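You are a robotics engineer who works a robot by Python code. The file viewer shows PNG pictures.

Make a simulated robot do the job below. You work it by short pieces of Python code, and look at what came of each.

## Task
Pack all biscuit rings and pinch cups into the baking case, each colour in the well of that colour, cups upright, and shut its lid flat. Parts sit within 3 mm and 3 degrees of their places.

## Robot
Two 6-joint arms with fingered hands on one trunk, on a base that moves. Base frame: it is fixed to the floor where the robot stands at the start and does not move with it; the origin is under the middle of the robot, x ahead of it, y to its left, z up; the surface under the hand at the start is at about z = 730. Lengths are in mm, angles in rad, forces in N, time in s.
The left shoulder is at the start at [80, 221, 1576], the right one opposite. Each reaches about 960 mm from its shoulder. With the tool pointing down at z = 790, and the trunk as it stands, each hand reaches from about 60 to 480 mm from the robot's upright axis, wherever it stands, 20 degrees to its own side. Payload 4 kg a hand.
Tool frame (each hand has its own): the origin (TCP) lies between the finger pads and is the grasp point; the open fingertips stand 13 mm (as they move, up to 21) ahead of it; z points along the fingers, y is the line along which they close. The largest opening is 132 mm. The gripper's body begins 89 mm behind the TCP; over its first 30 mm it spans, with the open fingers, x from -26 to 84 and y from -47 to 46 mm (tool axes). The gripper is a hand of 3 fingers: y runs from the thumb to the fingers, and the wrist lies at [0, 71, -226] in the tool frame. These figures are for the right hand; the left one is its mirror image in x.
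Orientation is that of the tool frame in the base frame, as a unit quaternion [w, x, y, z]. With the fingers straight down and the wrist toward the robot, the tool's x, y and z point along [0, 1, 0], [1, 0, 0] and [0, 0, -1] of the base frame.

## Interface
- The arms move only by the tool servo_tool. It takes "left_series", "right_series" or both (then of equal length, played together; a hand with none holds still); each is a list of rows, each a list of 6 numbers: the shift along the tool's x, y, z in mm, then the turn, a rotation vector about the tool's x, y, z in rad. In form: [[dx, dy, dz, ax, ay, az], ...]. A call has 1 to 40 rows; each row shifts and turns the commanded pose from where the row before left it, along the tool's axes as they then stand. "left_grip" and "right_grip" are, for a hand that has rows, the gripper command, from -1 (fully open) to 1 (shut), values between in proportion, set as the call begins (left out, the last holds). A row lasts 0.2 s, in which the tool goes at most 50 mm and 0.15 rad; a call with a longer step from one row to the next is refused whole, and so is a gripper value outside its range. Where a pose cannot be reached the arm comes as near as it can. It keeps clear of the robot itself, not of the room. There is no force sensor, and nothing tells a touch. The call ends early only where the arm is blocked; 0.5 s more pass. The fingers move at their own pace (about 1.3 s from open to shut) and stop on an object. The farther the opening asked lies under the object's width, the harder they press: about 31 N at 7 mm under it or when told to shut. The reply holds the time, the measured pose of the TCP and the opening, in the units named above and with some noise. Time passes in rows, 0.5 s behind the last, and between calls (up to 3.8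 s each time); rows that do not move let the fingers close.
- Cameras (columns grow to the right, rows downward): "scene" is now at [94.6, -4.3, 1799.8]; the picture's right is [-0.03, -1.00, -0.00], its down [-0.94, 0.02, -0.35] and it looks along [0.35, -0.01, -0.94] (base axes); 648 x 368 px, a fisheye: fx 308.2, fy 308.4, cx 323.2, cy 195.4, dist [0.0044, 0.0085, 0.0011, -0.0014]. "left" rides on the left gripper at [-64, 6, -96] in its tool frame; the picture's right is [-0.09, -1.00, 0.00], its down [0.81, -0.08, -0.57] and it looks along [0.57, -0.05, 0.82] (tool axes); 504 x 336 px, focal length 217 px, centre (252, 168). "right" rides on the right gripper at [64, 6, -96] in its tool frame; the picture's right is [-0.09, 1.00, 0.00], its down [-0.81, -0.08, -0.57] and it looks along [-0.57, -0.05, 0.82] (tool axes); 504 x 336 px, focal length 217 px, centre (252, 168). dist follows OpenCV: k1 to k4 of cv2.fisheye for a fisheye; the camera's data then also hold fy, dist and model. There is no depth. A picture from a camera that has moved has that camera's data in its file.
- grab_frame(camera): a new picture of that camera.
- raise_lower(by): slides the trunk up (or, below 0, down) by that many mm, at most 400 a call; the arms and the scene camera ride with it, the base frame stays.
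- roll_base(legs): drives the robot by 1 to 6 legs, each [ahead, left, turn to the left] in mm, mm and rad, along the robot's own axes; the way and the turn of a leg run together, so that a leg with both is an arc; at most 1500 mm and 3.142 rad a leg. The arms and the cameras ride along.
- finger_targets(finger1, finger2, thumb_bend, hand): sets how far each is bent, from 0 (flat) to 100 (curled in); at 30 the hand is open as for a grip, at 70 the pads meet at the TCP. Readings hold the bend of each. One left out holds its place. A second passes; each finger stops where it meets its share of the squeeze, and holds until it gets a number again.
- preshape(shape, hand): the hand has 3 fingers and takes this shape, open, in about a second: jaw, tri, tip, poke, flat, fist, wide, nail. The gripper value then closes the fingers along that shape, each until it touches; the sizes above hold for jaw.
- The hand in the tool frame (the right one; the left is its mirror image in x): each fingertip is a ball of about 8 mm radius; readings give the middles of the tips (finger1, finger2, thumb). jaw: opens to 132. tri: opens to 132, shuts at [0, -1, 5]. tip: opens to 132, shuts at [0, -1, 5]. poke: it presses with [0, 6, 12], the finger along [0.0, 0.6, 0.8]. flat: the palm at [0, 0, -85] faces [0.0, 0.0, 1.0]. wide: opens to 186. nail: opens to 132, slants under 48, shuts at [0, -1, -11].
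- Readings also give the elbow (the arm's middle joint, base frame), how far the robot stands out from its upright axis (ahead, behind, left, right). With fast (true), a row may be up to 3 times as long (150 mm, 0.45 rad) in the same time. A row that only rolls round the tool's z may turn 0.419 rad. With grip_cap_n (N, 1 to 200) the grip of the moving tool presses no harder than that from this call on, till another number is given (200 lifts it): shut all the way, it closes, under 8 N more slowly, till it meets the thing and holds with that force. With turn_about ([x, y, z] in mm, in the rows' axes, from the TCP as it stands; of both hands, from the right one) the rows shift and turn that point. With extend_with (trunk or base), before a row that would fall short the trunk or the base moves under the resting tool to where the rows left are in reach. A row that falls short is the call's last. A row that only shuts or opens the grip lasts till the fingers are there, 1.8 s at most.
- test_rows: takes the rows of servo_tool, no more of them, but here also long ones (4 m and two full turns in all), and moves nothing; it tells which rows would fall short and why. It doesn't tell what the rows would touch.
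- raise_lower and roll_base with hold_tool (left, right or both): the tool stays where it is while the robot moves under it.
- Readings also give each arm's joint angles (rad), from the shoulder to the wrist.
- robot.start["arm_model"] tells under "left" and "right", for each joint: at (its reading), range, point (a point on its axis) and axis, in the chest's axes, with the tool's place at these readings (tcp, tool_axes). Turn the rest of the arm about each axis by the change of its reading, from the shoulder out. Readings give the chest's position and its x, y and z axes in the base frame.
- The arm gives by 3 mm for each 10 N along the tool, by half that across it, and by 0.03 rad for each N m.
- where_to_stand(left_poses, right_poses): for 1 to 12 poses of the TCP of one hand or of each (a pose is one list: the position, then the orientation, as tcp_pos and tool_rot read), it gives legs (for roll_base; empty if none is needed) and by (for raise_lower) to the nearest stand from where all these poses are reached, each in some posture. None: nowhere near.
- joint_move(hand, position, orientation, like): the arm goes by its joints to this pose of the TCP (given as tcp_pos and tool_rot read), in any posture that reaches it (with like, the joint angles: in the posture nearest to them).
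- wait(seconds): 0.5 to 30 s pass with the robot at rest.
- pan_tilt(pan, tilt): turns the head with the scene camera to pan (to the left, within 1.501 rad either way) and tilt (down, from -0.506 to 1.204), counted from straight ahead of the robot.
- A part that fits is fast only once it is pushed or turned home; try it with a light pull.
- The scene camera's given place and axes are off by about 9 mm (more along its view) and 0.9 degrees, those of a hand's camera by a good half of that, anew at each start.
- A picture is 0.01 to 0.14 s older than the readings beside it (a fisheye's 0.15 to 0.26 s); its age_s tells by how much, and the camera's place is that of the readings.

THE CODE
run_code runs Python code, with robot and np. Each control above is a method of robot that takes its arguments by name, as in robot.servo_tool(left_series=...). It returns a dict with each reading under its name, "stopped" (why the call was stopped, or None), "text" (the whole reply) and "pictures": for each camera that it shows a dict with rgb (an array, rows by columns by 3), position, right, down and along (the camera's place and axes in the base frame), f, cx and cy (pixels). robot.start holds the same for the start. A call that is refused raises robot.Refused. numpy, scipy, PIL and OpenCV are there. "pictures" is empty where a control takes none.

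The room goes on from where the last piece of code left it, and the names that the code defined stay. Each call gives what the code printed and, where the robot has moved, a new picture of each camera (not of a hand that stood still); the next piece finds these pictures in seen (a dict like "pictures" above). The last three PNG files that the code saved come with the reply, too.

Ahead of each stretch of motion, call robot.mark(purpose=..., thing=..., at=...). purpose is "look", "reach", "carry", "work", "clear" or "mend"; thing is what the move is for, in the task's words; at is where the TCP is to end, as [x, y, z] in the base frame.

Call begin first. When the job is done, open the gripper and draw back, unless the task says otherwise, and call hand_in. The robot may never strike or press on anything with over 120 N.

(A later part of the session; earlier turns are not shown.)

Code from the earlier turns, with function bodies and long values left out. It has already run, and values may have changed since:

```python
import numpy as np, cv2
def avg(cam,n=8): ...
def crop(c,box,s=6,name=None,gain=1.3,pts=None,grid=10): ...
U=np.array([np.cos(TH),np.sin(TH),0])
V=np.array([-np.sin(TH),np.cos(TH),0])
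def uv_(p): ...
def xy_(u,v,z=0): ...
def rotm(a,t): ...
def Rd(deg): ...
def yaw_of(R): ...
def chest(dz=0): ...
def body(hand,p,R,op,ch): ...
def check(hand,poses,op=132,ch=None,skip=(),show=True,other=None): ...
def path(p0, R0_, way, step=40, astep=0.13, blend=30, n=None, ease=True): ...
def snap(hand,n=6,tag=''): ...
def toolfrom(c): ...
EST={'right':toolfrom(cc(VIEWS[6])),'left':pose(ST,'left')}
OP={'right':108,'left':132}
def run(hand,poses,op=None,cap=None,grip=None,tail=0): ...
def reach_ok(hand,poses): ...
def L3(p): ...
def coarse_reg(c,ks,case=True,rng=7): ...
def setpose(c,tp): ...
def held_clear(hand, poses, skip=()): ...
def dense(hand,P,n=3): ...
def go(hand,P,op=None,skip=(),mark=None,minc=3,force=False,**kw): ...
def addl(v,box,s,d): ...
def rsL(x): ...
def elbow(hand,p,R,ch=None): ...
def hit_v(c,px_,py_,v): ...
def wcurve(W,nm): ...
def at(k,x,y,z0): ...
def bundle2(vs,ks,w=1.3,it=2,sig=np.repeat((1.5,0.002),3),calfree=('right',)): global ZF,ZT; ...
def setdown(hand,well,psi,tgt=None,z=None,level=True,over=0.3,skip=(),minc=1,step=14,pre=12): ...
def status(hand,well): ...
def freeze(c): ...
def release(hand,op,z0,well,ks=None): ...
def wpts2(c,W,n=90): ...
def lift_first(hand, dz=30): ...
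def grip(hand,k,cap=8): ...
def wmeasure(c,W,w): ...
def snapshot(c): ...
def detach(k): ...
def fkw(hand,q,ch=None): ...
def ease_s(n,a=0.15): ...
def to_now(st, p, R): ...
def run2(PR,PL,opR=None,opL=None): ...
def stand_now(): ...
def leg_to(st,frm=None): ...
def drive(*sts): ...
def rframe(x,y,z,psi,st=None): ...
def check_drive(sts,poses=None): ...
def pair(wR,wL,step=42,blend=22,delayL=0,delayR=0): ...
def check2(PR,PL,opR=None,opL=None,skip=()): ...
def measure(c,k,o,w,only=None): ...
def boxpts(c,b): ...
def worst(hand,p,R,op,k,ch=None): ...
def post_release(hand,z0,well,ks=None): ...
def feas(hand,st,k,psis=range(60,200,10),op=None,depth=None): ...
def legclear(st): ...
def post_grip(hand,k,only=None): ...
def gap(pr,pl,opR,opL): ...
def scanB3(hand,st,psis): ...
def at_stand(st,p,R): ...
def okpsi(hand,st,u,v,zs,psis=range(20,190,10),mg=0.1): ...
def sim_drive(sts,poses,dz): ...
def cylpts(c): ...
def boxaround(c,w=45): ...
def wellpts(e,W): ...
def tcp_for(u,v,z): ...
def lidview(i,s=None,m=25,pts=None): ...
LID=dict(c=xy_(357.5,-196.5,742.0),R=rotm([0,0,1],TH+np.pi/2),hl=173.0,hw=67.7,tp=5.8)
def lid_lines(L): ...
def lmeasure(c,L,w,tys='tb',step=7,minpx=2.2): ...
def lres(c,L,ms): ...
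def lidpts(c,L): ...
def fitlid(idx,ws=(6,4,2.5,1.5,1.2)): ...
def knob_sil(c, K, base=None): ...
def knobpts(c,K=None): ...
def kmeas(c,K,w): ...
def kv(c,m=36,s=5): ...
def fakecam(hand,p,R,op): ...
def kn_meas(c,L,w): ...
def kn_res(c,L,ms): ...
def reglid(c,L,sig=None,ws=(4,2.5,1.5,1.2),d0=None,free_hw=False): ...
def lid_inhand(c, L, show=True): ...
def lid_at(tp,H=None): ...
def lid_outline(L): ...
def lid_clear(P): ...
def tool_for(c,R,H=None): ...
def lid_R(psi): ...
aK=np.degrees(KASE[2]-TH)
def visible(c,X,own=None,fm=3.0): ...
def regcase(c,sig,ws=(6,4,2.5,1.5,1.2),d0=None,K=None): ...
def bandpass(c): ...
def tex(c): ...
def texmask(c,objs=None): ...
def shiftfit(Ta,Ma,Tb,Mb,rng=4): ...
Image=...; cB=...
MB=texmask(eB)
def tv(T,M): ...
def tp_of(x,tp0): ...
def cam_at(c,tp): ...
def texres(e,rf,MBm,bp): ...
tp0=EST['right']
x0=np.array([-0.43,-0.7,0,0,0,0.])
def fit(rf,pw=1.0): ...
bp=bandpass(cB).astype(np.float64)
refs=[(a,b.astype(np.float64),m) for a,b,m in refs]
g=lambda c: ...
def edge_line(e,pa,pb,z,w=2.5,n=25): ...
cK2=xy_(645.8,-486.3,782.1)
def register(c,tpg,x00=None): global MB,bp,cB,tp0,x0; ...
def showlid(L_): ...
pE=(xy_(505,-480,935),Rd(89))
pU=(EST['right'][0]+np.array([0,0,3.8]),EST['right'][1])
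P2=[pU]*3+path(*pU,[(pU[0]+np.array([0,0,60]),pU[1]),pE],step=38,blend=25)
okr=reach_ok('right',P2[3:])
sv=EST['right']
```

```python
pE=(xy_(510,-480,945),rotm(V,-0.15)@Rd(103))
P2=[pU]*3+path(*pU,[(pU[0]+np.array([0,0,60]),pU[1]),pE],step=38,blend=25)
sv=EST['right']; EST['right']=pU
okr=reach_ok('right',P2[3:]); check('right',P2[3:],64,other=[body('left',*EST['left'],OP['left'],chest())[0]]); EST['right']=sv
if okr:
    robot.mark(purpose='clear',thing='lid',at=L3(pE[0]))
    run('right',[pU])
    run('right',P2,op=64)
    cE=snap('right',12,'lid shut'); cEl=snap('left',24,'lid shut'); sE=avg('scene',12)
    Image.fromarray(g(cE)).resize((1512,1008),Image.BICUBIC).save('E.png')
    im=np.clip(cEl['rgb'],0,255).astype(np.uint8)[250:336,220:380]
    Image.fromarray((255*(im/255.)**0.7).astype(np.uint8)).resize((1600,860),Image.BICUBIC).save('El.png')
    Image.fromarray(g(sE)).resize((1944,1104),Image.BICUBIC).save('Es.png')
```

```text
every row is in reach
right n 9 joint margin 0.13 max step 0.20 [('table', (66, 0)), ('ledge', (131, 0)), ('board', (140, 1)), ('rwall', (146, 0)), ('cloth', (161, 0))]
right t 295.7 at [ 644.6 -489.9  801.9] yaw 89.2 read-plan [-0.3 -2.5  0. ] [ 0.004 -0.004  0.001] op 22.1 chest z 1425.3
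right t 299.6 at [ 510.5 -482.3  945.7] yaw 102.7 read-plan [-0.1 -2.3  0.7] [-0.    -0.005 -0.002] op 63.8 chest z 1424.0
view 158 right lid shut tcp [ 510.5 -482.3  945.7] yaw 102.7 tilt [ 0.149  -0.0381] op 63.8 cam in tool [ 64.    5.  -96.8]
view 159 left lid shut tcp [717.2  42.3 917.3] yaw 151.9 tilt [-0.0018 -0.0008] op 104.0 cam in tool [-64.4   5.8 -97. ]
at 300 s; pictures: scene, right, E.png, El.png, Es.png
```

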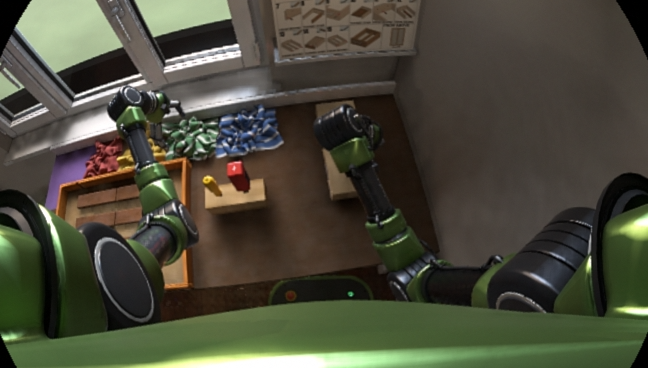

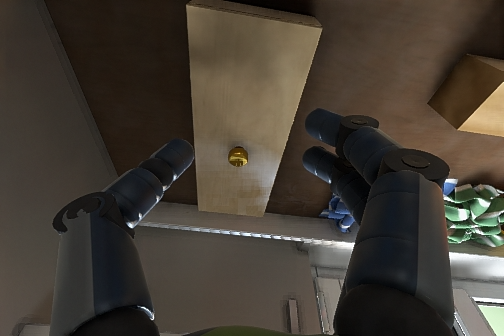

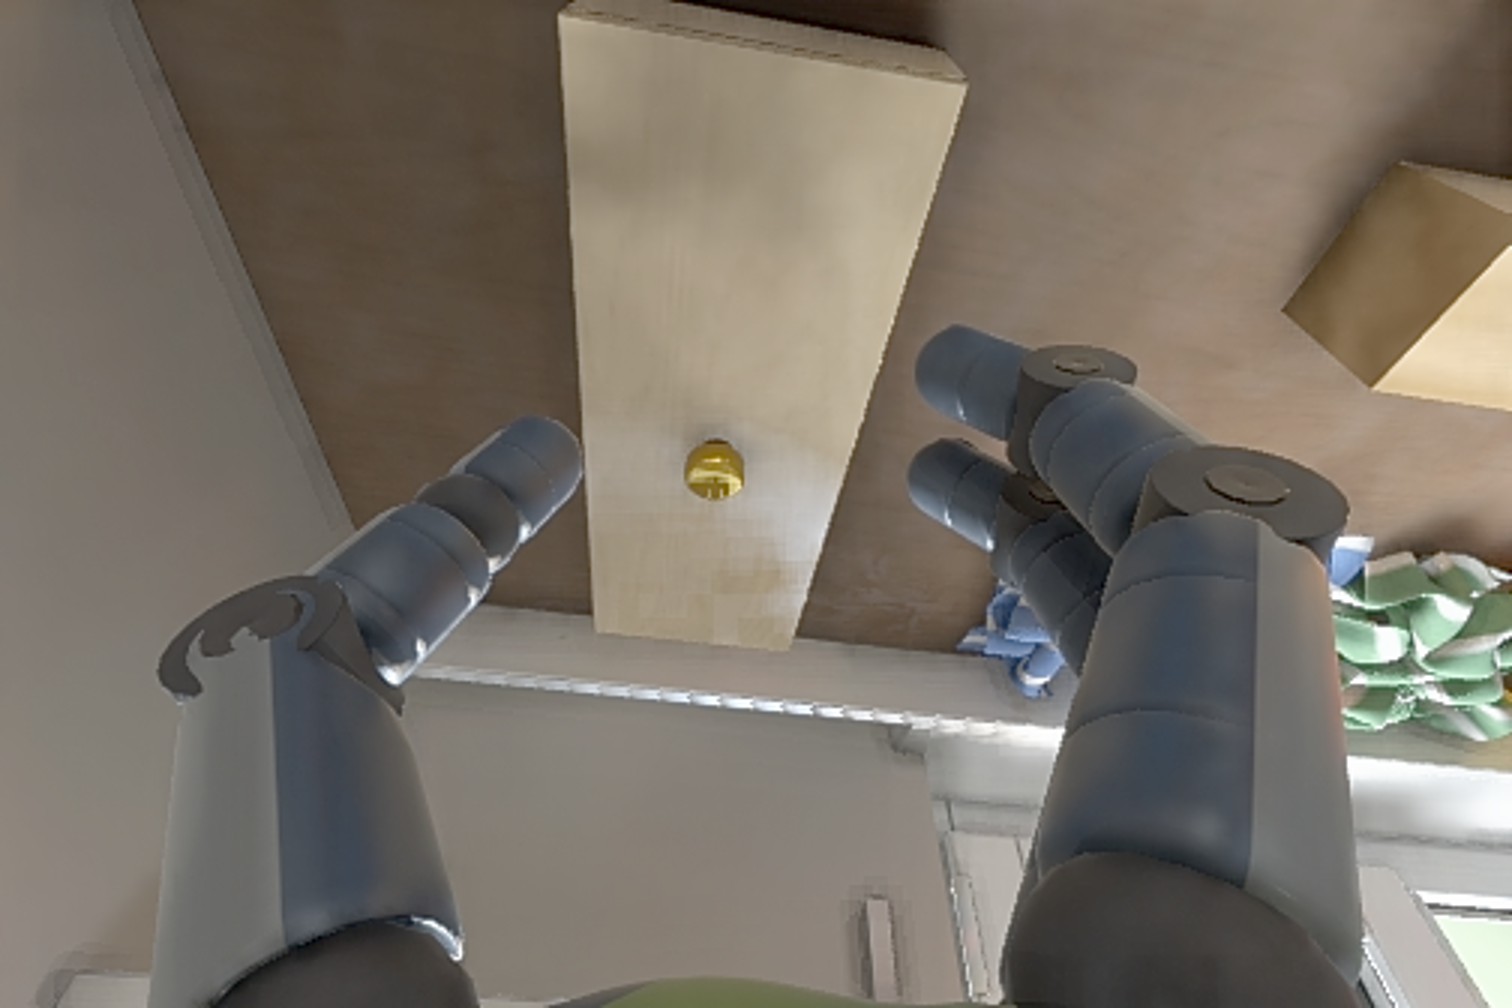

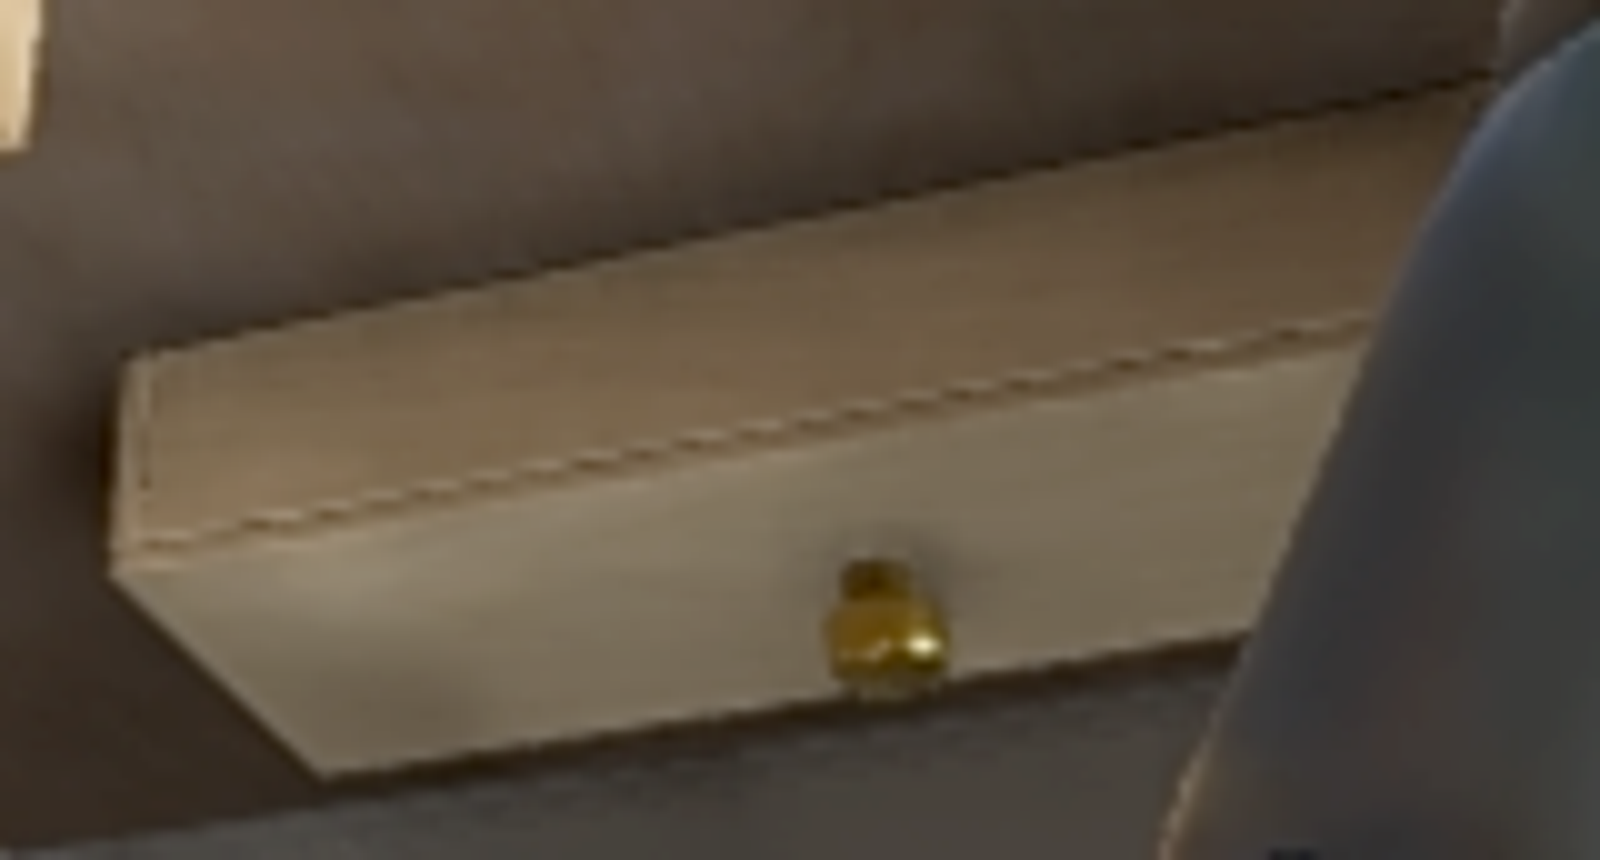

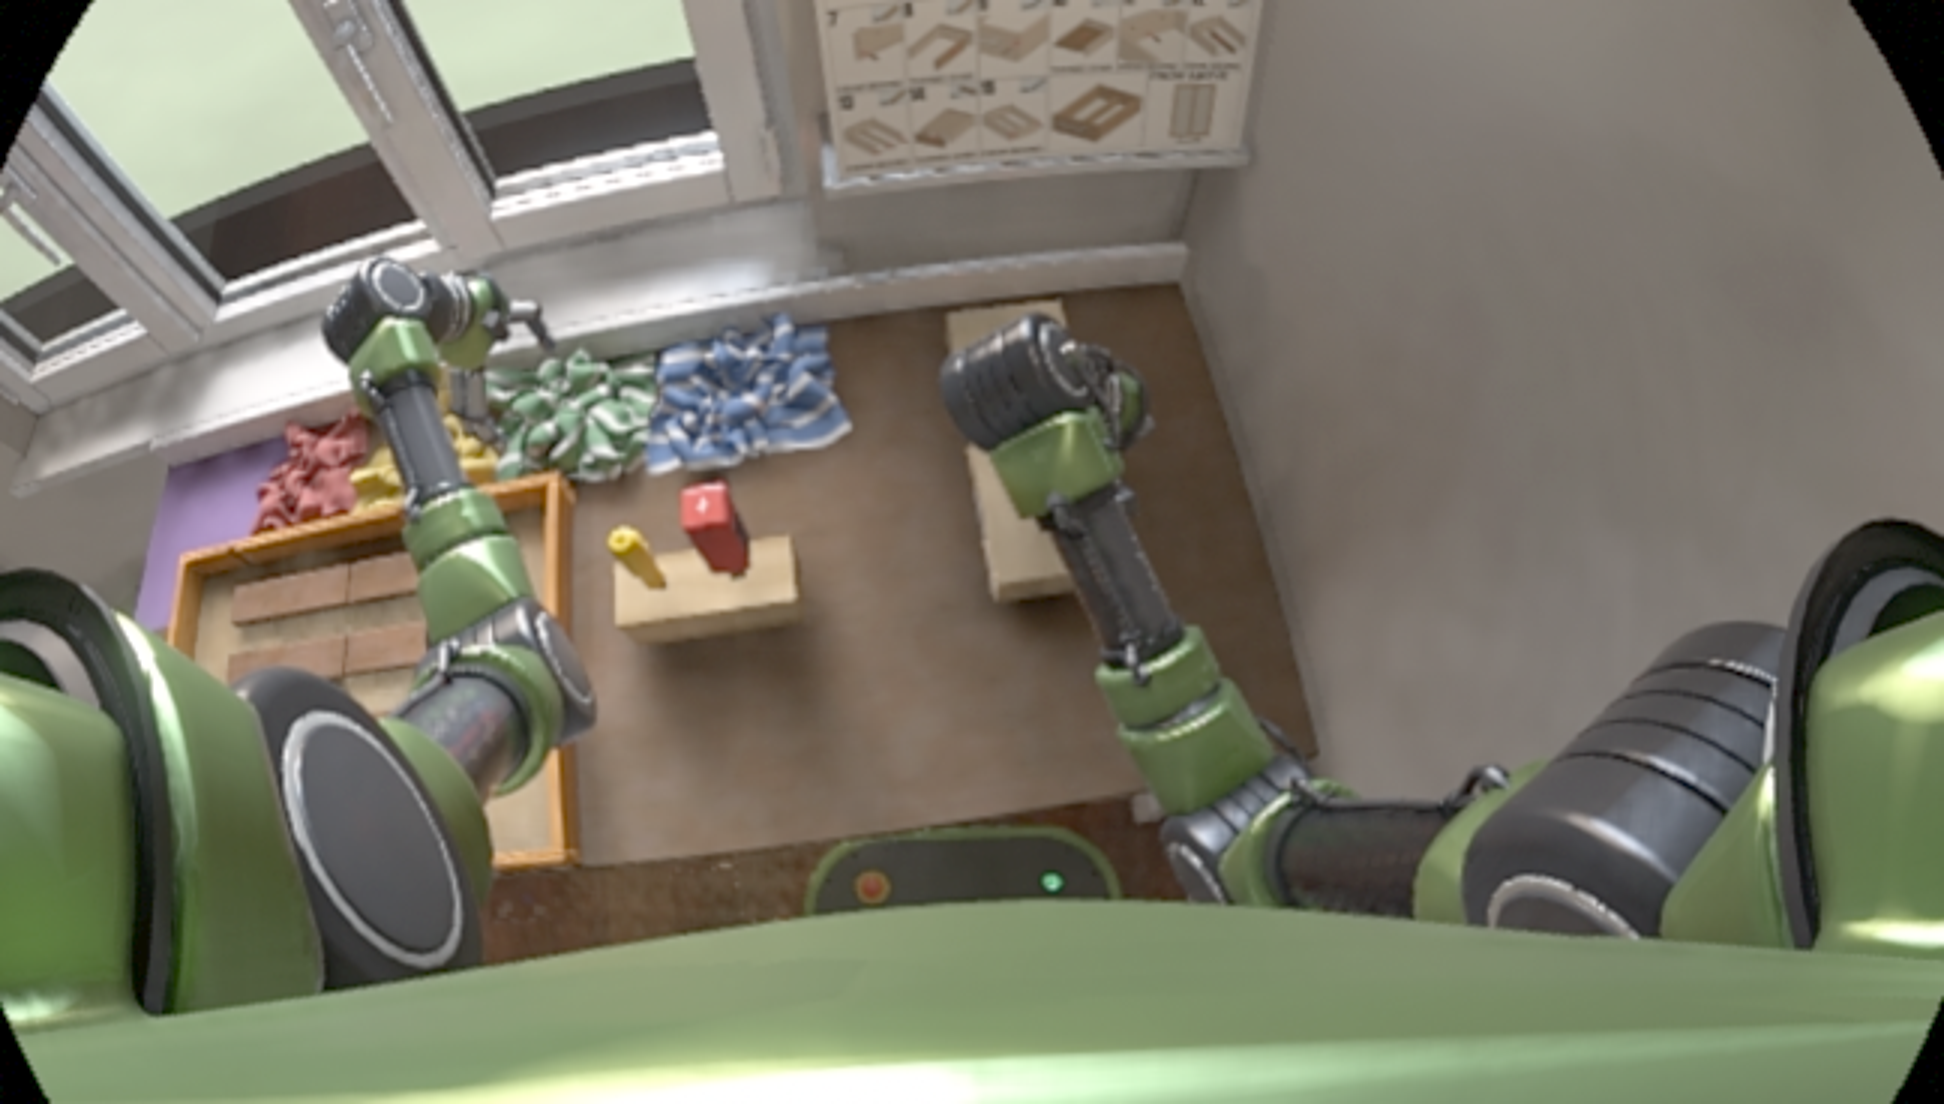

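```python
Lf=dict(LID,c=cK2.copy(),R=lid_R(aK),up=True)
eE,dE=reglid(cE,Lf,sig=np.repeat((3,0.015),3))
tpE=toolfrom(eE); print('camera pose if the lid is exactly home',uv_(tpE[0]),'%.2f'%yaw_of(tpE[1]),tpE[1][:2,2].round(4))
def register2(c,tpg):
    global cB,tp0,x0,MB,bp
    e=cam_at(c,tpg); e['lid']=Lf; e['objs']={}
    cB,tp0,x0,MB,bp=c,tpg,np.zeros(6),texmask(e),bandpass(c).astype(np.float64)
    x,s=fit(refs,pw=0.5); print('  dx',x[:3].round(2),x[3:].round(4),'sd',s[:3].round(2),s[3:].round(4)); return tp_of(x,tpg)
tpT=register2(cE,tpE)
Hf=dict(c=tpE[1].T@(Lf['c']-tpE[0]),R=tpE[1].T@Lf['R']); showlid(lid_at(tpT,Hf))
im=crop(cE,(175,0,335,45),s=10,name='E2.png',gain=1.8,grid=0)
```

```text
lid reg [1.5443 0.5082 1.7141 0.0022 0.0013 0.0023] hw 67.75 n 158 med 0.09 knob n 42 mean 0.03 med 0.26
camera pose if the lid is exactly home [ 511.1 -480.6  945.5] 102.65 [ 0.145  -0.0377]
  dx [-0.59  0.74  0.4 ] [-0.0049  0.0007 -0.0011] sd [0.29 0.46 0.2 ] [0.0014 0.0014 0.0006]
  lid [ 645.1 -486.5  782.4] yaw -0.70 n 0.0007 0.0049
at 300 s; pictures: E2.png
```

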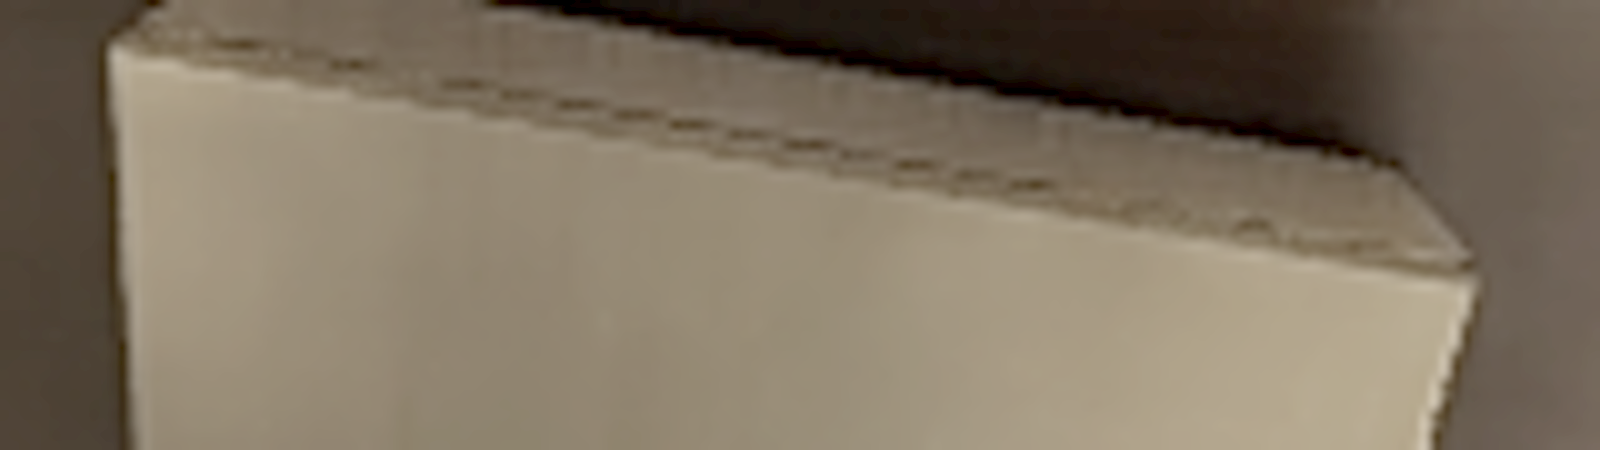

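Request:
hand_in()

```text
Handed in.
```

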